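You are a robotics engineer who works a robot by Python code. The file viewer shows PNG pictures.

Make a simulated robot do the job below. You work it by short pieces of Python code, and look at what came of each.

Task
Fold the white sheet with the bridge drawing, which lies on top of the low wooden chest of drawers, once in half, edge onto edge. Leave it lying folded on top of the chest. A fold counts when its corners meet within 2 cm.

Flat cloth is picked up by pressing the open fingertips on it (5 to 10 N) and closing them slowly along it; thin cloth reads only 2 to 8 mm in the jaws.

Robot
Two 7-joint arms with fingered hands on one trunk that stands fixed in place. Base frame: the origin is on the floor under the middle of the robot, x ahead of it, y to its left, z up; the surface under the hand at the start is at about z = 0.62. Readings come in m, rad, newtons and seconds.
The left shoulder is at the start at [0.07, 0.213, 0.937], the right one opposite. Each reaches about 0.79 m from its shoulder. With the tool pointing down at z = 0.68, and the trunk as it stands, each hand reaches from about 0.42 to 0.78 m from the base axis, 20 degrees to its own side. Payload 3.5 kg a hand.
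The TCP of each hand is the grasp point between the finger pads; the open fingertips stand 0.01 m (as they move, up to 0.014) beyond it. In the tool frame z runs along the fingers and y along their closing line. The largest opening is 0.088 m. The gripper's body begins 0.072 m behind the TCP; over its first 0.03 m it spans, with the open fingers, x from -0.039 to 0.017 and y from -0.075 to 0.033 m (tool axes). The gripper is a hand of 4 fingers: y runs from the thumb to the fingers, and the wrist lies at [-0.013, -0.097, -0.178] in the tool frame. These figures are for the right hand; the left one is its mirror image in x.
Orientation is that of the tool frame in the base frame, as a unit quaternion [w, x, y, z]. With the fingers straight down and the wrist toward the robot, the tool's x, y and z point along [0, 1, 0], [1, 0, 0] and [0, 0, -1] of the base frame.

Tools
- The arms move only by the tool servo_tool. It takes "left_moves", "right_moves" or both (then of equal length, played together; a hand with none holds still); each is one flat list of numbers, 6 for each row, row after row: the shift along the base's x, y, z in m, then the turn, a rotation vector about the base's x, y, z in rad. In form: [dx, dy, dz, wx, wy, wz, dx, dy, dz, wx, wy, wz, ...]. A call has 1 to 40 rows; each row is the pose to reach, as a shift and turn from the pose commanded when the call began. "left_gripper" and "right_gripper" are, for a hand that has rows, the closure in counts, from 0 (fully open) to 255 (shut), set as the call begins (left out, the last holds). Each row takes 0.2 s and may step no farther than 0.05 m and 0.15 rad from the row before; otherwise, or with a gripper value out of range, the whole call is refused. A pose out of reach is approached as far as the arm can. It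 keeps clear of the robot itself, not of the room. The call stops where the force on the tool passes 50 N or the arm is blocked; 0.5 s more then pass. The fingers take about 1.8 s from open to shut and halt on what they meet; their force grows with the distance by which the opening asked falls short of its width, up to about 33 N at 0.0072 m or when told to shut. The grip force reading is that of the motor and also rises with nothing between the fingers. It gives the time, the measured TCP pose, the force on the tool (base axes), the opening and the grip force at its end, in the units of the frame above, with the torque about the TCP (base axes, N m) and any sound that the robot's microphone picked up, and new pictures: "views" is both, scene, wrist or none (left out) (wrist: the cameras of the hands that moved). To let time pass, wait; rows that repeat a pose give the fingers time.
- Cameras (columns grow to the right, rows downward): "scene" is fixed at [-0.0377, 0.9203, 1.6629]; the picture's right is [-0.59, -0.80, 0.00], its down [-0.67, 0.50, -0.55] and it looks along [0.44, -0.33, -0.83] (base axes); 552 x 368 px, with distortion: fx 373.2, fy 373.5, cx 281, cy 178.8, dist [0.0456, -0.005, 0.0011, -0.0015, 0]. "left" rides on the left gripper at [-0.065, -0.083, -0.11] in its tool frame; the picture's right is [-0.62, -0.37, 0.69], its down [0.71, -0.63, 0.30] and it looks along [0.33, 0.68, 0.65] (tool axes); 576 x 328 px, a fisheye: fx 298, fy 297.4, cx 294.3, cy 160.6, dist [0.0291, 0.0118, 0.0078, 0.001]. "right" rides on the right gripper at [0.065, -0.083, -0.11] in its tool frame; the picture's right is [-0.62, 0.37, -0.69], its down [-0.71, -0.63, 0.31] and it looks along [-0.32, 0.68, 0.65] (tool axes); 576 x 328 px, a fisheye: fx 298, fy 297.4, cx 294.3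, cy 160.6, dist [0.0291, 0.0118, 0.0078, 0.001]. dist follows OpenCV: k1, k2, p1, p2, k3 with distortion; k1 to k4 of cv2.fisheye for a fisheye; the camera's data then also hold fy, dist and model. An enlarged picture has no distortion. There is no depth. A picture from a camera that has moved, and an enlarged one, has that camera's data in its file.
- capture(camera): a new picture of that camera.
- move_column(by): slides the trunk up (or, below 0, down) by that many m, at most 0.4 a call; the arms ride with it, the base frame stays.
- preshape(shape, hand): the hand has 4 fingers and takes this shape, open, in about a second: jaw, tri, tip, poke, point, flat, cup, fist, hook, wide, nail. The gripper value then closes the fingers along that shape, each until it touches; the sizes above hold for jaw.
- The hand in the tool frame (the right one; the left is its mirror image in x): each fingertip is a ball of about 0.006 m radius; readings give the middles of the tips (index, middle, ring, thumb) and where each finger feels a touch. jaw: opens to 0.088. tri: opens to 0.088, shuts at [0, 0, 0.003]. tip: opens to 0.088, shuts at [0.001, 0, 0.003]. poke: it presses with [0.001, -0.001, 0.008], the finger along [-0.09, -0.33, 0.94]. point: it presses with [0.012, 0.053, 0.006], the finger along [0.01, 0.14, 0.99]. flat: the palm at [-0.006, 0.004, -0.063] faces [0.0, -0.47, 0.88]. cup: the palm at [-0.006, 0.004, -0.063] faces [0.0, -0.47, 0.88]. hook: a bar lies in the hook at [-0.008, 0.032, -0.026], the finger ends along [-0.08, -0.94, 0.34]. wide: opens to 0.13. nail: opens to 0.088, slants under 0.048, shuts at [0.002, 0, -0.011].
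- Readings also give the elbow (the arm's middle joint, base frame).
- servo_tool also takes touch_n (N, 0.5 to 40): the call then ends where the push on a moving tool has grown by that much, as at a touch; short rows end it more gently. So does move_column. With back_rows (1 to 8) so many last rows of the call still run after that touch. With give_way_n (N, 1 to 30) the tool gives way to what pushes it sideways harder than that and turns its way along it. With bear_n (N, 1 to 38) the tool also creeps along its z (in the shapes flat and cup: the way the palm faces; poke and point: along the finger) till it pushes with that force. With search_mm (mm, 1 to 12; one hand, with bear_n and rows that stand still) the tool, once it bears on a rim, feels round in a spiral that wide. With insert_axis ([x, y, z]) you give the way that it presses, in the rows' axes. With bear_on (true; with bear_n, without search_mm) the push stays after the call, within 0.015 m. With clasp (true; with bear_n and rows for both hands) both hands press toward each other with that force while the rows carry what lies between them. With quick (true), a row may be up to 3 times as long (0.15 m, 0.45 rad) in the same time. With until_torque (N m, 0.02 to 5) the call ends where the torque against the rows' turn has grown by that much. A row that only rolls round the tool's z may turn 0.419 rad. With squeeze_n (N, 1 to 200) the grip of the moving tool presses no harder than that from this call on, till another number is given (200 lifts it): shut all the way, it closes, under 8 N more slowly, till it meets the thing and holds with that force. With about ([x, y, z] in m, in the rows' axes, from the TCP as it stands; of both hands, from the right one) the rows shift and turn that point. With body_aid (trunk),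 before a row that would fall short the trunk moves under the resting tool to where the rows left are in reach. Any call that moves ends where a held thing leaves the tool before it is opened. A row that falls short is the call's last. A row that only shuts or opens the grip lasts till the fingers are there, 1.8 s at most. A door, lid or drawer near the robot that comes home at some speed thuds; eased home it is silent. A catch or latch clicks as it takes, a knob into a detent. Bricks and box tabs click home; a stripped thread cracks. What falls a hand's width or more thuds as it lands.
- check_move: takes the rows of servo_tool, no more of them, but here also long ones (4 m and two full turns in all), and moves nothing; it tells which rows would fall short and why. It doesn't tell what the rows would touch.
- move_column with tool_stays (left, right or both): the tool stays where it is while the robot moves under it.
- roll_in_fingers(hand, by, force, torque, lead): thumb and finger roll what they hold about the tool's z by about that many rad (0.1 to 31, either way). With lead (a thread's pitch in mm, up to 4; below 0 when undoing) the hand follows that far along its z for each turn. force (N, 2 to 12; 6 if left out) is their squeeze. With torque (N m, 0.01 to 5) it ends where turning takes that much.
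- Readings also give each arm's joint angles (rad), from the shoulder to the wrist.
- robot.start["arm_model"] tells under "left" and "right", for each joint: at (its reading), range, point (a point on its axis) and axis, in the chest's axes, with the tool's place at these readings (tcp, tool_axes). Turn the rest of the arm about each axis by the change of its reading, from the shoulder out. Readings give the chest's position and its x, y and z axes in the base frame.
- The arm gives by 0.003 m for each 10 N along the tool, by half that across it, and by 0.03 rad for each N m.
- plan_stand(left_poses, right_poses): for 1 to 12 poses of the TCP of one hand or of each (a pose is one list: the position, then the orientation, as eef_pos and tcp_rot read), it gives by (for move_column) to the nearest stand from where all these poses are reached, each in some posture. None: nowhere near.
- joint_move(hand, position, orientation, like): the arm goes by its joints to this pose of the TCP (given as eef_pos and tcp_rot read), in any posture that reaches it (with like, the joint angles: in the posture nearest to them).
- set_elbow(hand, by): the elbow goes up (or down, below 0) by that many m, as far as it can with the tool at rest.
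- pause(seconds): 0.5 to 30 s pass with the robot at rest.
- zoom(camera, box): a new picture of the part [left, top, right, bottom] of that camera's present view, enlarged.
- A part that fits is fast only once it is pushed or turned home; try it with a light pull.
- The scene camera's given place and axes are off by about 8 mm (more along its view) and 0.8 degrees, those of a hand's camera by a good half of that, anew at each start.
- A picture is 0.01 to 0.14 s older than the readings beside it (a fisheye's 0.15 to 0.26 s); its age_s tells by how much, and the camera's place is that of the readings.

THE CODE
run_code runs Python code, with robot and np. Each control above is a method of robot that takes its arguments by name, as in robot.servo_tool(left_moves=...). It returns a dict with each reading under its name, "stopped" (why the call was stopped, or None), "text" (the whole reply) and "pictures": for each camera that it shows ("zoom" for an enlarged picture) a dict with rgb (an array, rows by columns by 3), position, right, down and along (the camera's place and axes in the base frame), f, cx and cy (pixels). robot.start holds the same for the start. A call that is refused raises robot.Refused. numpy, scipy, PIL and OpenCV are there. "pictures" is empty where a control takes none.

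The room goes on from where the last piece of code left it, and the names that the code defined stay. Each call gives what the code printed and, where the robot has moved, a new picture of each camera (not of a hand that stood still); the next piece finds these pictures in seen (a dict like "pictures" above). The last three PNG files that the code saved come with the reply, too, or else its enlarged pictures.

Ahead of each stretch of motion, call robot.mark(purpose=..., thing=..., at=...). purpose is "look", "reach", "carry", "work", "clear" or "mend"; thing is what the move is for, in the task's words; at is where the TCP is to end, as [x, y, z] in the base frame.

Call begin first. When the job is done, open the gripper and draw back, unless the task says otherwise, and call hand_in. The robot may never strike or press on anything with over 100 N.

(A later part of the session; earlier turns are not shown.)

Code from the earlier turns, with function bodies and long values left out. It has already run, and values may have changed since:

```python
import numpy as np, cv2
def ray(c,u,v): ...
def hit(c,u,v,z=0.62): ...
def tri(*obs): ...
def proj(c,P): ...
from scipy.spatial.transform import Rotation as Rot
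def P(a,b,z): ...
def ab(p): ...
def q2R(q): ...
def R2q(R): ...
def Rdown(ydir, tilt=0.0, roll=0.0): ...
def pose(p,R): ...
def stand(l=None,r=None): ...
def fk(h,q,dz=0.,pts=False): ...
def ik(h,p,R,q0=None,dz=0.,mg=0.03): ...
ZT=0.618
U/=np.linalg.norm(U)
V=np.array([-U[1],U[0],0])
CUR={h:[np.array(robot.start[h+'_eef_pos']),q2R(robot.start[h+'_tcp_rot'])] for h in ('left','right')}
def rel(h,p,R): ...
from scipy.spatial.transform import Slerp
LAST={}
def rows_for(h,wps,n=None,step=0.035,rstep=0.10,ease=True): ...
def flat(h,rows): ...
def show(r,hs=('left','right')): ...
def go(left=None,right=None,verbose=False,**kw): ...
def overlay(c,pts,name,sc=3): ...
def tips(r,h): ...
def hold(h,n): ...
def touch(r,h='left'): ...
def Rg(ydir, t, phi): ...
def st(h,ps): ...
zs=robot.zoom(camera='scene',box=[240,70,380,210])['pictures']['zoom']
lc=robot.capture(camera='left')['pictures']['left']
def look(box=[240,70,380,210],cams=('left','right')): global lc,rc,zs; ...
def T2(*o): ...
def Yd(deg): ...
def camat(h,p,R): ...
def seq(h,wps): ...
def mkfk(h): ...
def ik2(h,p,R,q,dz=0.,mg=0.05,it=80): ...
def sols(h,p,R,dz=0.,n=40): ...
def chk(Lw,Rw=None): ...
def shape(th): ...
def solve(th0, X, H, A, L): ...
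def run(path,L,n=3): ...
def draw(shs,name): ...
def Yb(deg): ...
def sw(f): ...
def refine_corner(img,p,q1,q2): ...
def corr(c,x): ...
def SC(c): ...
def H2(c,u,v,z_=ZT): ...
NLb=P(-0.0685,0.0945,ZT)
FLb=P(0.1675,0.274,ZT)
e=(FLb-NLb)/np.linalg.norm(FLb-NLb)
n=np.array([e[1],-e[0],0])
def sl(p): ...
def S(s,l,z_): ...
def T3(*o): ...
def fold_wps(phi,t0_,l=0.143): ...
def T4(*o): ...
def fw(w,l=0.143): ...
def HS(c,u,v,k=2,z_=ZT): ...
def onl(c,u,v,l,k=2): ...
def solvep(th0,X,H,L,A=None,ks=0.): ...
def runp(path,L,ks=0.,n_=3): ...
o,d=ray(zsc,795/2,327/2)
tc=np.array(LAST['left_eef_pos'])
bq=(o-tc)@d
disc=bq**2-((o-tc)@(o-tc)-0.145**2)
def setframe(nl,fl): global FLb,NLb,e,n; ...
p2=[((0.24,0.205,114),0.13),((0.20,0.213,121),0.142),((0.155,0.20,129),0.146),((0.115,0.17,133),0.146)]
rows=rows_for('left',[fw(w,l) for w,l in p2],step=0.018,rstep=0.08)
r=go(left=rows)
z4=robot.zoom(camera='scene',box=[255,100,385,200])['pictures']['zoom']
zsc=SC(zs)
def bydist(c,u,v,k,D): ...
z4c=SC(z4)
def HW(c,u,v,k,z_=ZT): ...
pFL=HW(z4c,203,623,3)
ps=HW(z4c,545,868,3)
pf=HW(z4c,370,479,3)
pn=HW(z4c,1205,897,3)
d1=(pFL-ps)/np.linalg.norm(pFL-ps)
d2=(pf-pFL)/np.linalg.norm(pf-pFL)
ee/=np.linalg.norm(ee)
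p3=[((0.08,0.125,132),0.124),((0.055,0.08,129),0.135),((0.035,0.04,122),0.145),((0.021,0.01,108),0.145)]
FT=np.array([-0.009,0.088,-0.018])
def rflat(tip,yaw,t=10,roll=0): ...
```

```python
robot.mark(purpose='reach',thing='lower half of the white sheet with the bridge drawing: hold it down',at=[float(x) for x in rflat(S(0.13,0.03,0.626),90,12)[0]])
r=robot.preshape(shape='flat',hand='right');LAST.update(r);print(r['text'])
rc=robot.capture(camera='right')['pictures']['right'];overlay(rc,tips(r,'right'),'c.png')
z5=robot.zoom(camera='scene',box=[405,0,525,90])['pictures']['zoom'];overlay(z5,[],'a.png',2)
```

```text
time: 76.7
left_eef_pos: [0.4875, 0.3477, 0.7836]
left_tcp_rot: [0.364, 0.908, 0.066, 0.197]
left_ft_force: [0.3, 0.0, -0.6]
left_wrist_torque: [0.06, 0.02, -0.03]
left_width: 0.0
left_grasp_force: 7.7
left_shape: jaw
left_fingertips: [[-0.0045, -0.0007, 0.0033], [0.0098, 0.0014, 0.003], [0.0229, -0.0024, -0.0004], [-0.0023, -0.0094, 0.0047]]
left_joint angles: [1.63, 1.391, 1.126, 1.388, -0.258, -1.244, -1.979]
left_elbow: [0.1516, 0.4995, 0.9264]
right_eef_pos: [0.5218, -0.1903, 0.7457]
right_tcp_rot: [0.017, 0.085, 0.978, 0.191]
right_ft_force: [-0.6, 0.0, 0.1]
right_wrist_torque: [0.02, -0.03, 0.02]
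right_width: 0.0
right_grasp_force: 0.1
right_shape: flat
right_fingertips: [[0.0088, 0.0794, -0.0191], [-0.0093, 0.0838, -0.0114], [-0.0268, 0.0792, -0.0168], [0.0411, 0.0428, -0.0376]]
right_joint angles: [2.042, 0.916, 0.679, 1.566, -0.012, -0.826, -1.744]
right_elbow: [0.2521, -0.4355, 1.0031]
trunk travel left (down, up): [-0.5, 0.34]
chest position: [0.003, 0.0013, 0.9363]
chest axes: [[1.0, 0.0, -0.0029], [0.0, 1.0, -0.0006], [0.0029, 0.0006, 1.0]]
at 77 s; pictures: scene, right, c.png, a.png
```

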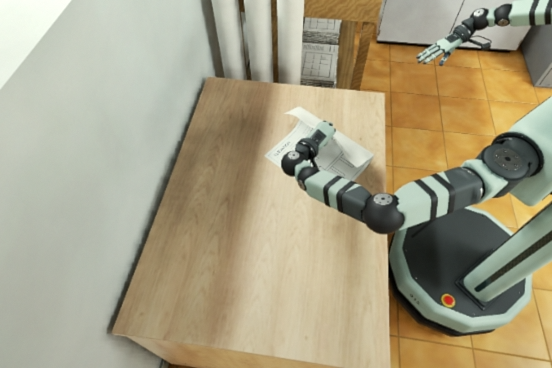

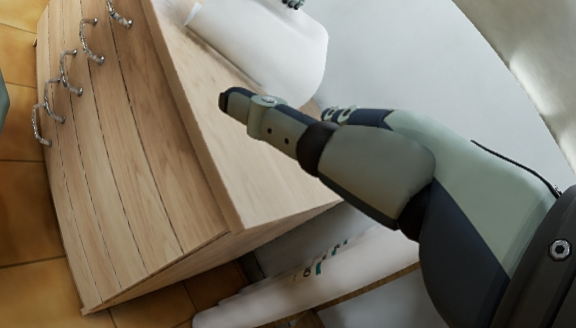

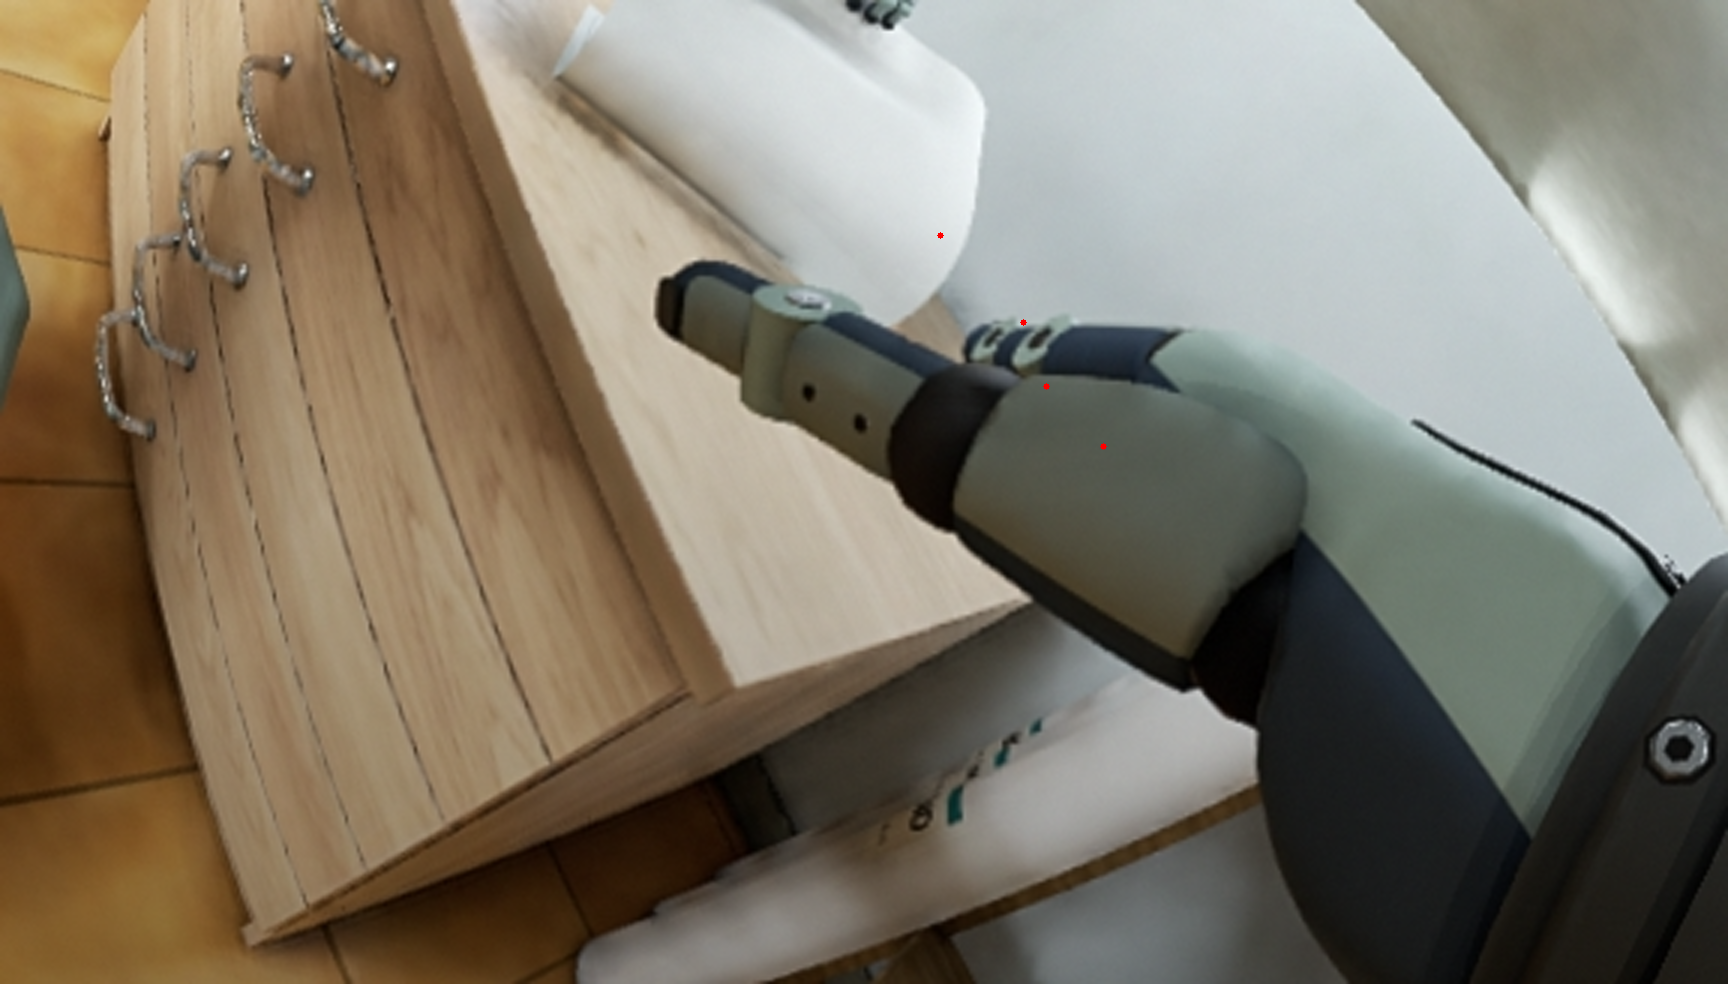

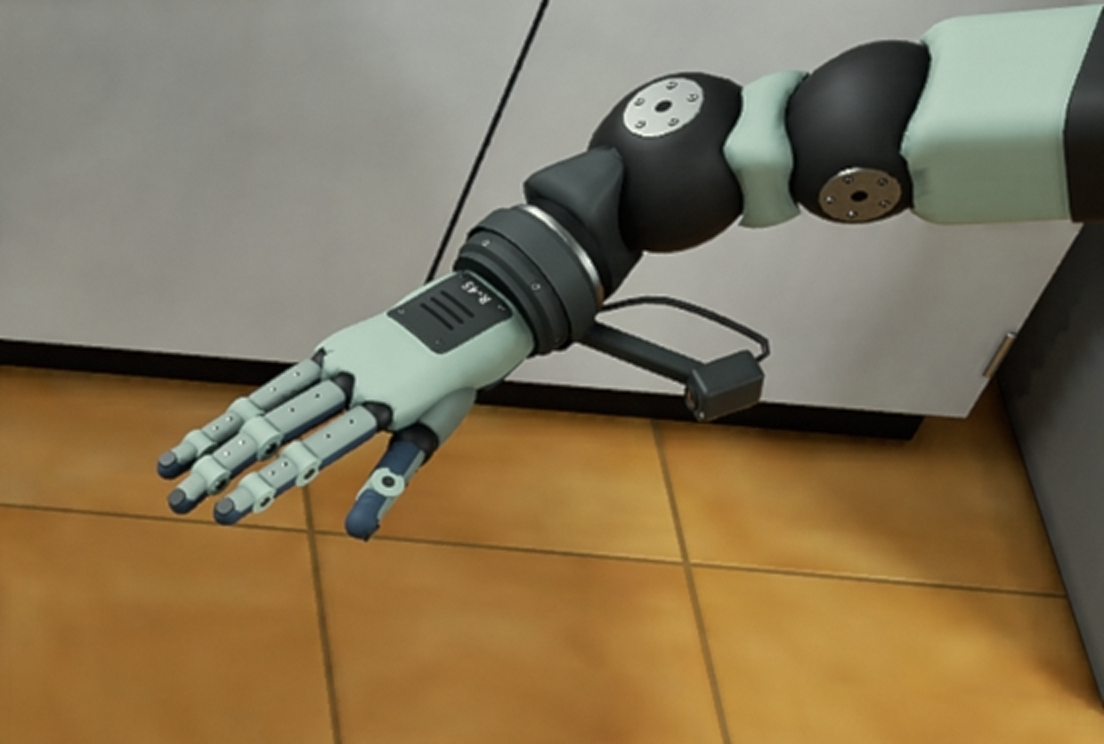

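```python
z5c=SC(z5)
pR=np.array(LAST['right_eef_pos']);RR=q2R(LAST['right_tcp_rot'])
for nm,o in dict(thumb=((z5c,362/2,520/2),(rc,700/3,295/3)),index=((z5c,228/2,510/2),(rc,985/3,345/3))).items():
    p,er=tri(*o);print(nm,RR.inv().apply(p-pR),er)
print([proj(z5c,t)*2 for t in tips(LAST,'right')])
FT=np.array([-0.0093,0.0838,-0.0114])
for t in (5,10,15):
    R=Rdown(Yd(90),t);print(t,[round(R.apply(np.array(x)-FT)[2],4) for x in LAST['right_fingertips']+[[0.065,-0.083,-0.11],[-0.013,-0.097,-0.178]]])
```

```text
thumb [ 0.0465  0.0166 -0.024 ] [0.0143, 0.0143]
index [ 0.0092  0.0721 -0.0138] [0.0016, 0.0016]
[array([224.8329, 502.1073]), array([180.6284, 492.4756]), array([168.9699, 457.9532]), array([354.2798, 511.8581])]
5 [np.float64(0.0073), np.float64(0.0), np.float64(0.005), np.float64(0.0225), np.float64(0.0837), np.float64(0.1502)]
10 [np.float64(0.0068), np.float64(0.0), np.float64(0.0045), np.float64(0.0187), np.float64(0.0681), np.float64(0.1327)]
15 [np.float64(0.0063), np.float64(0.0), np.float64(0.004), np.float64(0.0147), np.float64(0.0521), np.float64(0.1141)]
at 77 s; pictures: none, as the robot has not moved
```

```python
def rflat(tip,yaw,t=12,roll=11):
    R=Rdown(Yd(yaw),t,roll);return (np.array(tip)-R.apply(FT),R)
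def chkR(Rw):
    return robot.check_move(right_moves=seq('right',Rw))['text'].split('\nright finger')[0]
for yaw in (85,95,105):
  for s_ in (0.09,0.11):
    w=[rflat(P(0.3,-0.14,0.69),yaw+15,15,5),rflat(S(s_,-0.05,0.66),yaw),rflat(S(s_,0.028,0.626),yaw)]
    print(yaw,s_,chkR(w))
R=rflat(S(0.1,0.028,0.626),95)
print([sl(R[0]+R[1].apply(x)).round(3) for x in LAST['right_fingertips']+[[0.065,-0.083,-0.11],[-0.013,-0.097,-0.178],[-0.039,0.02,-0.06]]])
```

```text
85 0.09 right hand would fall short: row 2 (row 2: the arm would meet the robot's body; short by 0.012 m and 0.017 rad; no clear posture reaches the last pose from here; it does with the tool turned by [0.017, 0.244, 0.07] rad about the base axes; with body_aid the robot looks for a place from which the rows are in reach)
85 0.11 every row is in reach
95 0.09 every row is in reach
95 0.11 every row is in reach
105 0.09 every row is in reach
105 0.11 every row is in reach
[array([0.091, 0.013, 0.636]), array([0.1  , 0.028, 0.626]), array([0.117, 0.035, 0.627]), array([ 0.093, -0.037,  0.652]), array([ 0.169, -0.153,  0.701]), array([ 0.255, -0.118,  0.748]), array([ 0.174, -0.006,  0.654])]
at 77 s; pictures: scene
```

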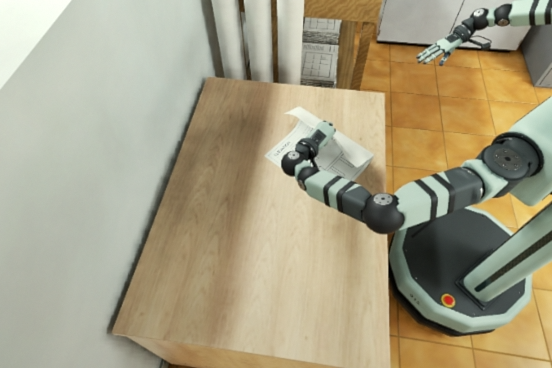

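```python
HY=94
w=[rflat(P(0.28,-0.15,0.70),110,17,5),rflat(S(0.17,-0.06,0.665),100,13,10),rflat(S(0.11,-0.025,0.65),HY+1),rflat(S(0.095,0.025,0.637),HY)]
rows=rows_for('right',w,step=0.03)
print(len(rows),robot.check_move(right_moves=flat('right',rows))['text'][:200])
print([sl(p+R.apply(FT)).round(3).tolist() for p,R in rows])
```

```text
26 every row is in reach
right fingertips at the last pose, as now bent (base frame): [[0.374, 0.351, 0.648], [0.39, 0.344, 0.638], [0.4, 0.328, 0.638], [0.325, 0.339, 0.663]]
[[0.571, 0.075, 0.781], [0.56, 0.068, 0.774], [0.546, 0.061, 0.765], [0.531, 0.053, 0.757], [0.514, 0.045, 0.747], [0.496, 0.036, 0.738], [0.476, 0.027, 0.728], [0.455, 0.018, 0.719], [0.433, 0.009, 0.711], [0.41, 0.001, 0.704], [0.386, -0.008, 0.698], [0.36, -0.018, 0.693], [0.334, -0.029, 0.688], [0.306, -0.04, 0.685], [0.279, -0.05, 0.681], [0.252, -0.058, 0.678], [0.226, -0.063, 0.674], [0.201, -0.064, 0.671], [0.178, -0.062, 0.667], [0.156, -0.055, 0.662], [0.134, -0.044, 0.658], [0.117, -0.032, 0.653], [0.107, -0.021, 0.648], [0.1, -0.006, 0.644], [0.096, 0.01, 0.64], [0.095, 0.025, 0.637]]
at 77 s; pictures: scene
```

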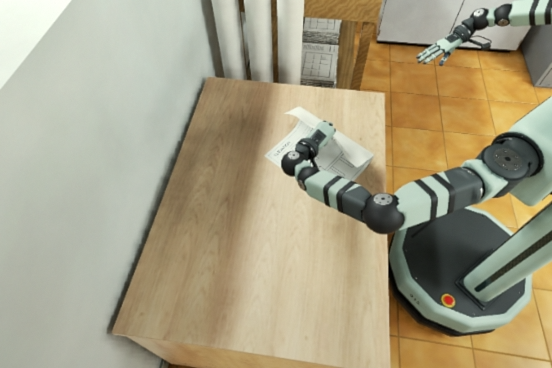

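```python
r=go(right=rows);print([sl(t).round(3) for t in tips(r,'right')])
look(box=[260,90,420,230])
```

```text
t 83.0 stopped: None
right ab [ 0.0385 -0.0375  0.6107] F [-0.6, -1.3, 0.7] w 0.0804 g 0.0 q [1.389, -0.332, 1.222, 1.517, 0.504, 0.714, -0.852]
[array([0.085, 0.01 , 0.65 ]), array([0.094, 0.028, 0.643]), array([0.114, 0.033, 0.642]), array([ 0.092, -0.032,  0.666])]
at 83 s; pictures: scene, right, a.png, b.png, c.png
```

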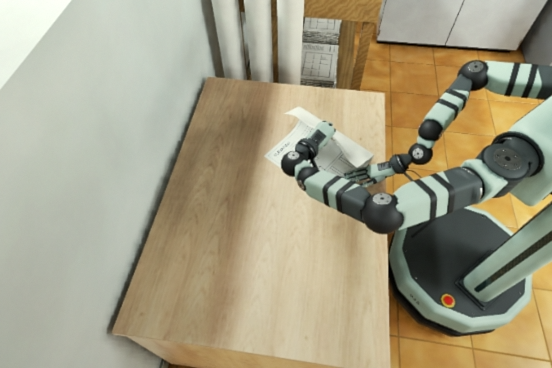

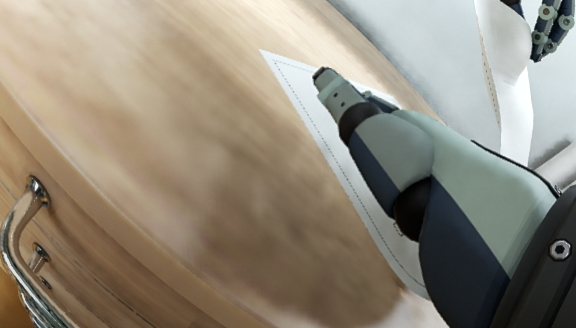

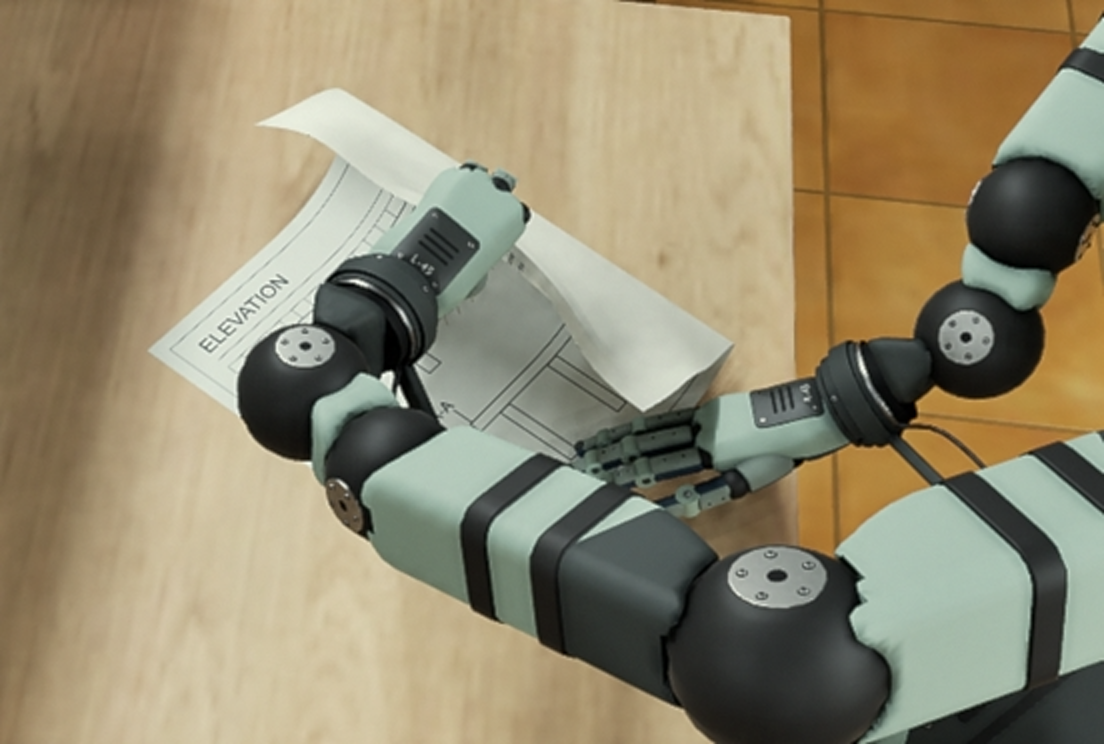

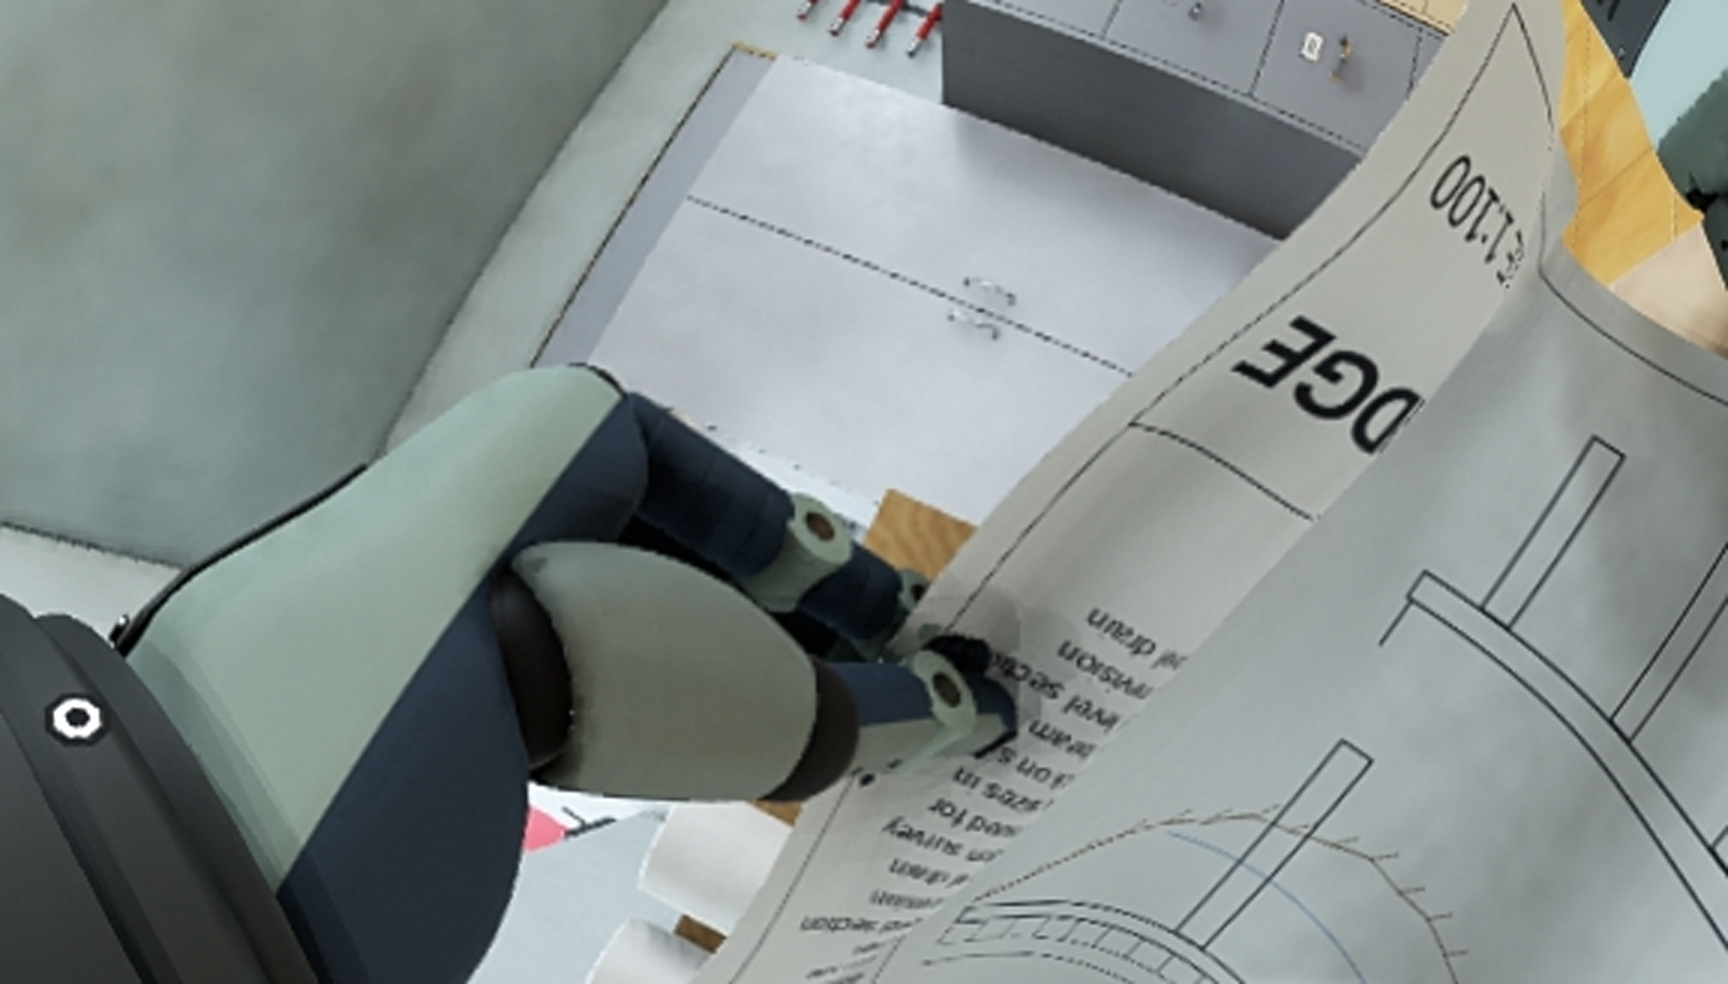

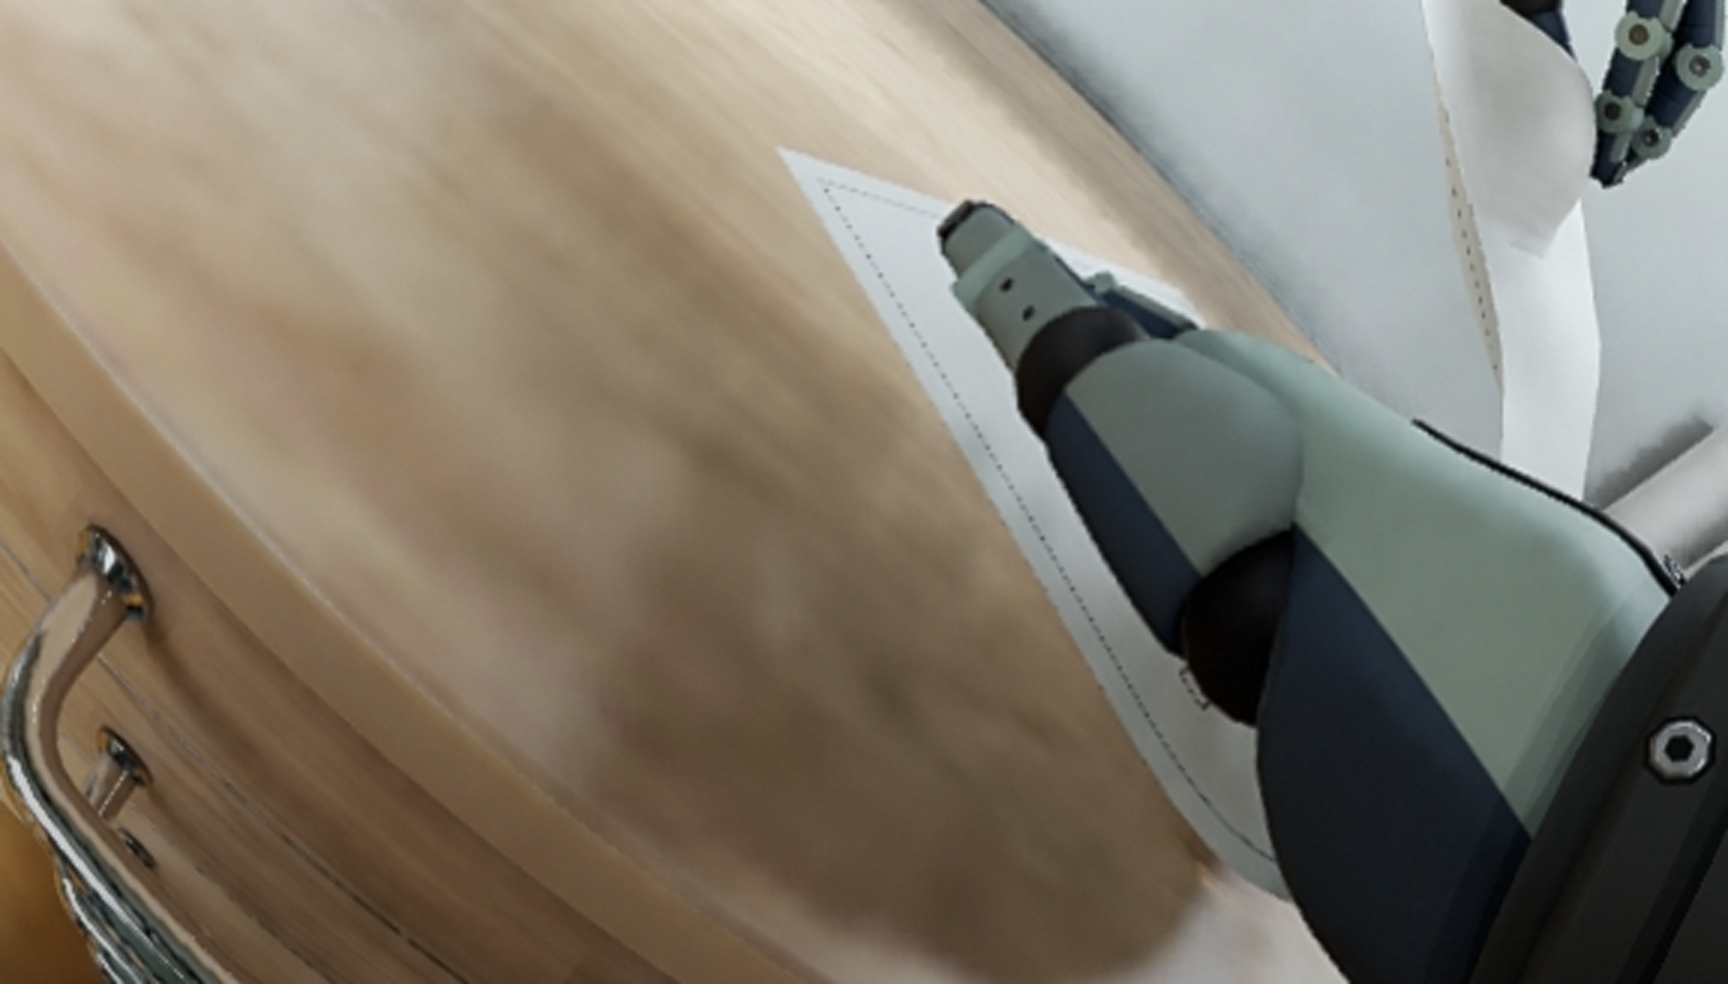

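```python
print('NL from right cam',HS(rc,777,147,3),HS(rc,1100,680,3),'cmd',ab(CUR['right'][0]),r['right_fingertips'])
p,R=CUR['right']
r=go(right=[(p-[0,0,d],R) for d in (0.005,0.01,0.014,0.017,0.02,0.023,0.026)],touch_n=2);touch(r,'right')
r=go(right=hold('right',3),bear_n=5,bear_on=True);touch(r,'right');print([sl(t).round(3) for t in tips(r,'right')],r['right_wrist_torque'])
rc=robot.capture(camera='right')['pictures']['right'];overlay(rc,[S(0,0,ZT),S(0.1,0,ZT)],'c.png')
```

```text
NL from right cam [-0.0043  0.01    0.618 ] [0.1571 0.0111 0.618 ] cmd [ 0.0376 -0.037   0.6107] [[0.0107, 0.0808, -0.0207], [-0.0082, 0.0885, -0.0157], [-0.0271, 0.0815, -0.0204], [0.0339, 0.0471, -0.0403]]
t 84.7 stopped: stopped in row 6 (right hand): the force on the tool changed by as much as was asked; the commanded pose now lies on the row's line, as far along as the tool got
right ab [ 0.0387 -0.0377  0.5925] F [0.0, 0.4, 0.1] w 0.0804 g 0.0 q [1.319, -0.316, 1.208, 1.485, 0.447, 0.728, -0.946]
['right_fingertips: [[0.0107, 0.0808, -0.0207], [-0.0085, 0.0888, -0.0166], [-0.0268, 0.0837, -0.0209], [0.0339, 0.0471, -0.0403]]']
t 85.8 stopped: None
right ab [ 0.0391 -0.0368  0.5912] F [0.4, 1.3, 3.7] w 0.0804 g 0.0 q [1.318, -0.318, 1.194, 1.484, 0.424, 0.733, -0.953]
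['right_fingertips: [[0.0107, 0.0808, -0.0207], [-0.0093, 0.0898, -0.0177], [-0.0271, 0.0825, -0.022], [0.0339, 0.0471, -0.0403]]']
[array([0.085, 0.011, 0.63 ]), array([0.095, 0.03 , 0.626]), array([0.114, 0.035, 0.625]), array([ 0.092, -0.031,  0.646])] [0.18, -0.23, 0.01]
at 86 s; pictures: scene, right, c.png
```

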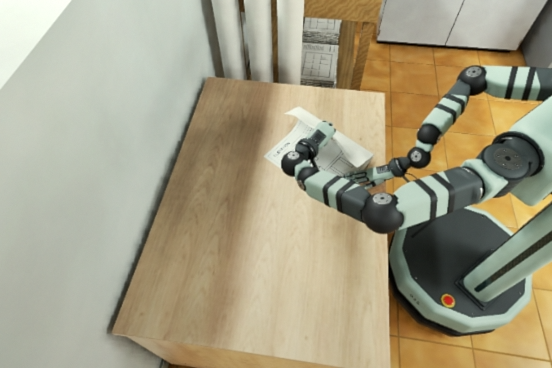

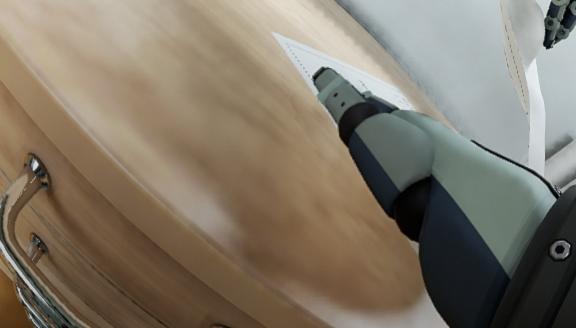

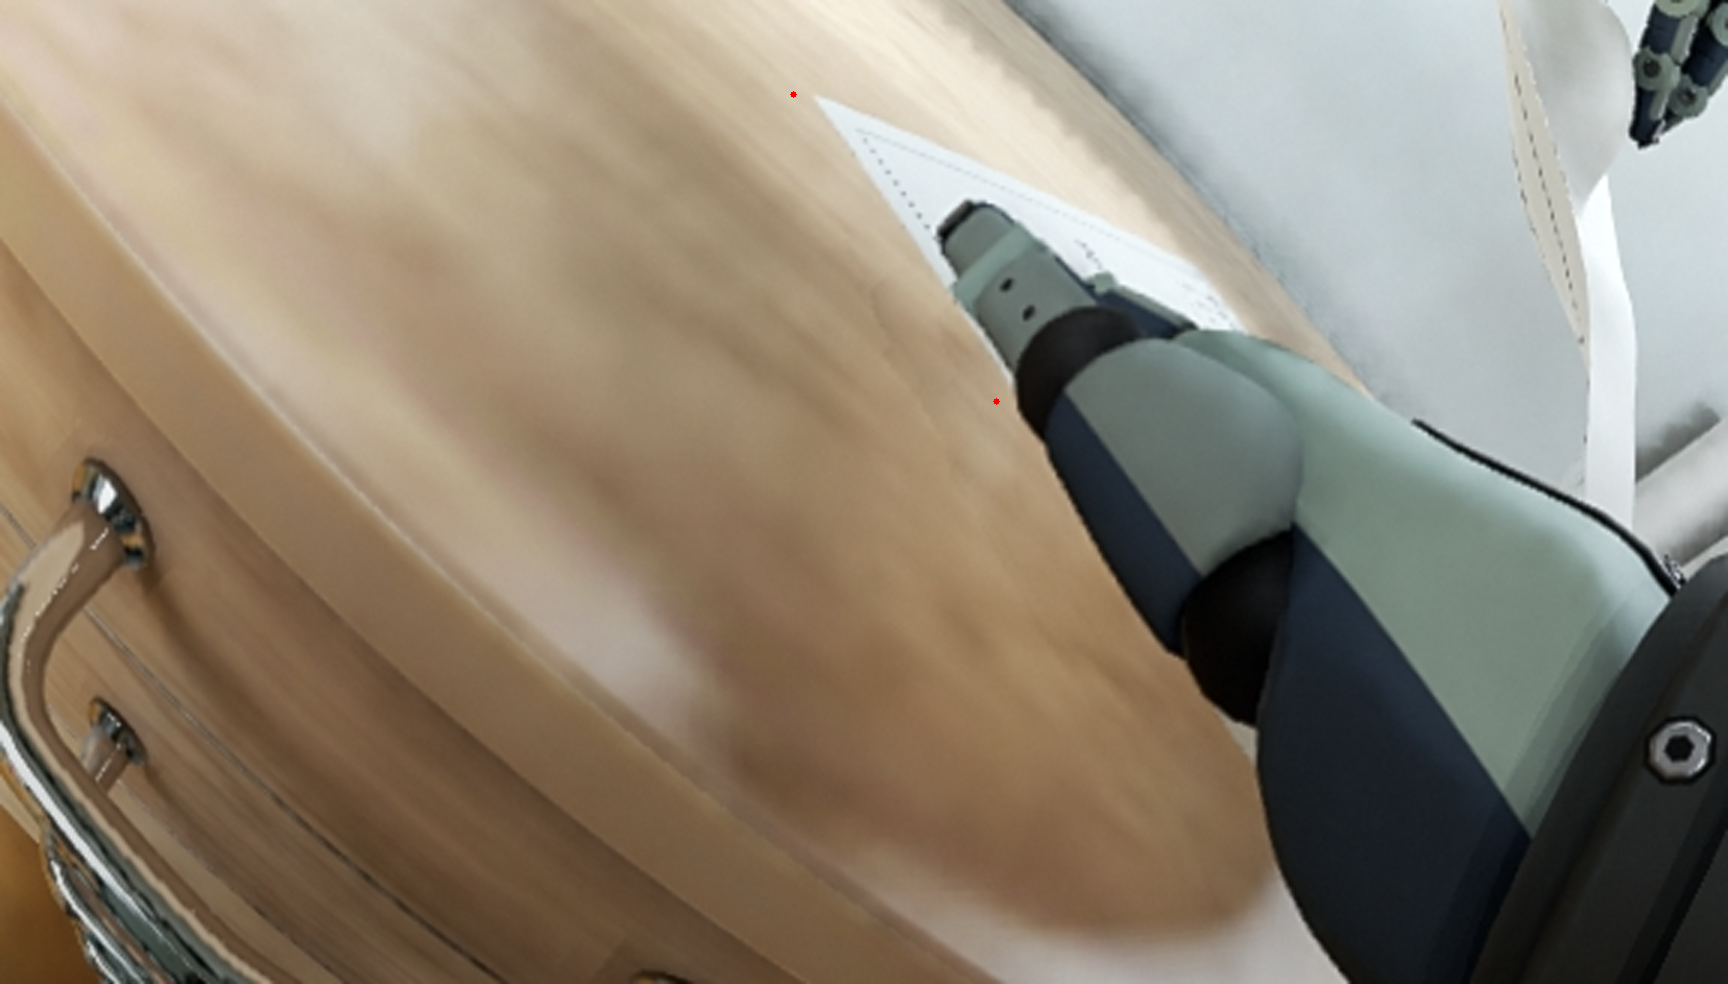

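```python
z1=robot.zoom(camera='right',box=[426,0,576,180])['pictures']['zoom']
z4=robot.zoom(camera='scene',box=[255,100,385,200])['pictures']['zoom'];z4c=SC(z4)
lc=robot.capture(camera='left')['pictures']['left']
def bydistW(c,u,v,k,D):
    o,d=ray(c,(u+0.5)/k-0.5,(v+0.5)/k-0.5);tc=np.array(LAST['left_eef_pos']);bq=(o-tc)@d;disc=bq**2-((o-tc)@(o-tc)-D**2)
    return [o+d*(-bq+sg*np.sqrt(max(disc,0))) for sg in (1,-1)]
FRw=bydistW(z4c,429,151,3,0.149)[0];NRw=bydistW(z4c,1241,752,3,0.144)[1]
print(sl(FRw),sl(NRw))
overlay(z1,[FRw,NRw],'c.png',2);overlay(z4,[],'a.png',3)
ed=(FRw-NRw)/np.linalg.norm(FRw-NRw);et=q2R(LAST['left_tcp_rot']).inv().apply(ed);print(et,np.degrees(np.arctan2(et[2],et[0])))
```

```text
[0.0677 0.2633 0.7994] [ 0.0786 -0.0152  0.7564]
[ 0.9863 -0.0908  0.1376] 7.942092270809914
at 86 s; pictures: c.png, a.png
```

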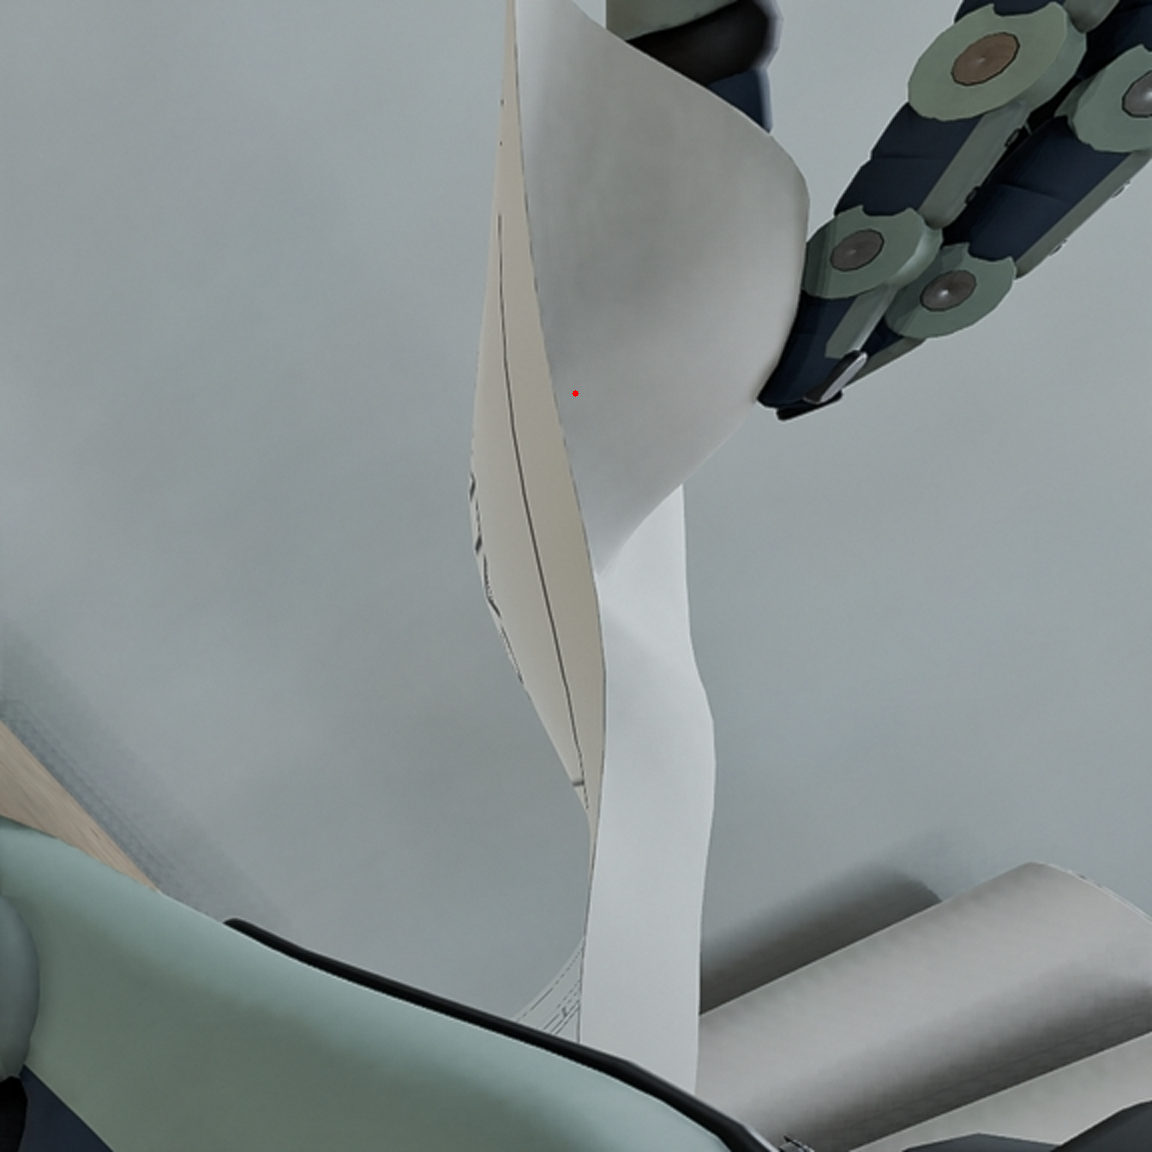

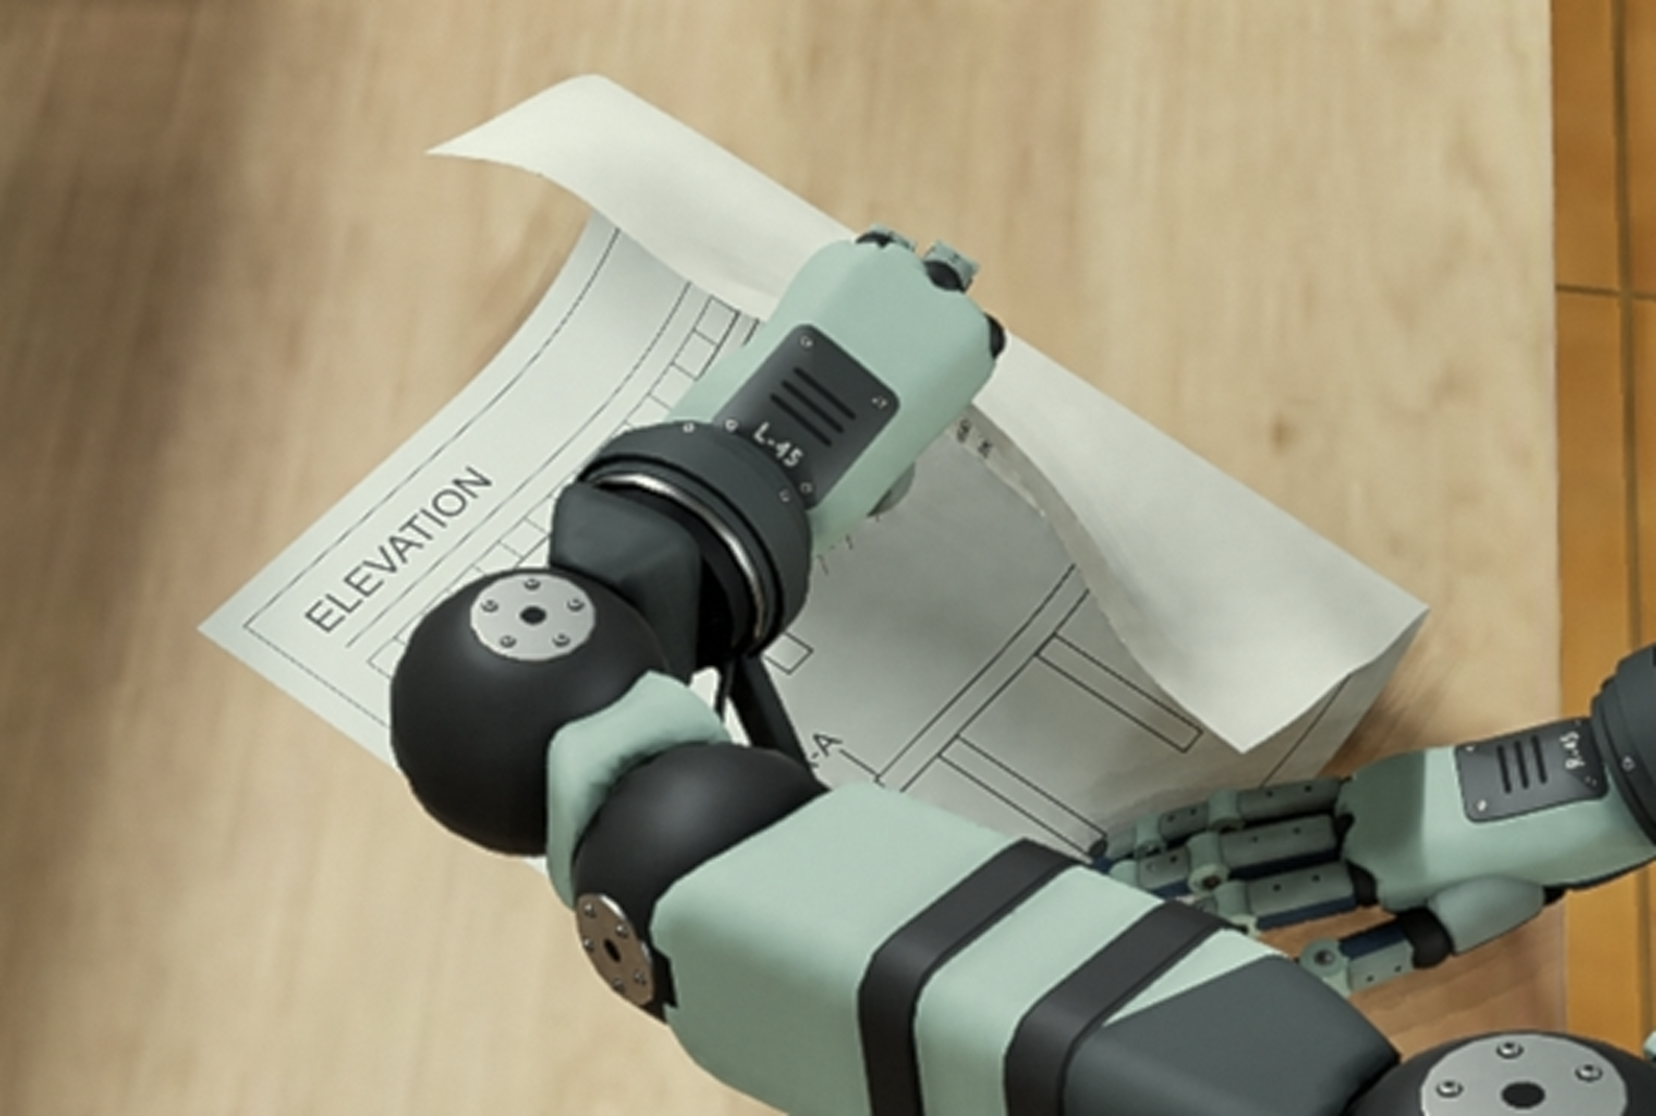

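```python
pFL=HW(z4c,196,630,3);ps=HW(z4c,545,873,3);pf=HW(z4c,364,484,3)
d1=(pFL-ps)/np.linalg.norm(pFL-ps);d2=(pf-pFL)/np.linalg.norm(pf-pFL);ee=d1+np.array([-d2[1],d2[0],0]);ee/=np.linalg.norm(ee)
setframe(pFL-0.297*ee,pFL);print('NL by right cam',HS(rc,816,95,3))
def Ral(t,et_):
    R=Rg(n,t,np.degrees(np.arctan2(et_[2],et_[0])));v=R.apply(et_);ax=np.cross(v,e)
    return Rot.from_rotvec(ax/np.linalg.norm(ax)*np.arcsin(np.linalg.norm(ax)))*R
ET=np.array([0.98,-0.06,0.18]);ET/=np.linalg.norm(ET)
RF=Ral(41,ET);sl_=Slerp([0,1],Rot.concatenate([CUR['left'][1],RF]))
wps=[(S(0.088,0.135,ZT+0.132),sl_(0.5)),(S(0.064,0.144,ZT+0.09),sl_(0.9)),(S(0.048,0.147,ZT+0.05),RF)]
rows=rows_for('left',wps,step=0.016,rstep=0.06)
print(len(rows),robot.check_move(left_moves=flat('left',rows))['text'][:200])
robot.mark(purpose='work',thing='white sheet with the bridge drawing: fold edge onto edge',at=[float(x) for x in S(0.035,0.147,ZT+0.03)])
r=go(left=rows);touch(r);show(r,['right'])
look(box=[250,100,390,220])
```

```text
frame: psi -33.720876752821844 NL [-0.0467  0.0764  0.618 ] FL [0.1182 0.3235 0.618 ] len 0.297
NL by right cam [-0.004   0.0117  0.618 ]
12 every row is in reach
left fingertips at the last pose, as now bent (base frame): [[0.493, 0.416, 0.66], [0.507, 0.42, 0.664], [0.518, 0.428, 0.666], [0.496, 0.423, 0.654]]
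t 88.7 stopped: None
left ab [0.0703 0.172  0.6623] F [-0.1, -0.3, 0.9] w 0.0 g 8.0 q [0.995, 1.056, 1.613, 0.628, -0.307, -1.628, -1.97]
['left_fingertips: [[-0.0049, 0.0013, 0.0026], [0.0098, 0.0014, 0.003], [0.0229, -0.0024, -0.0004], [-0.0023, -0.0094, 0.0047]]']
t 88.7 stopped: None
right ab [ 0.0375 -0.0373  0.5916] F [0.4, -1.0, 5.6] w 0.0804 g 0.1 q [1.319, -0.318, 1.19, 1.487, 0.419, 0.738, -0.953]
at 89 s; pictures: scene, left, a.png, b.png, c.png
```

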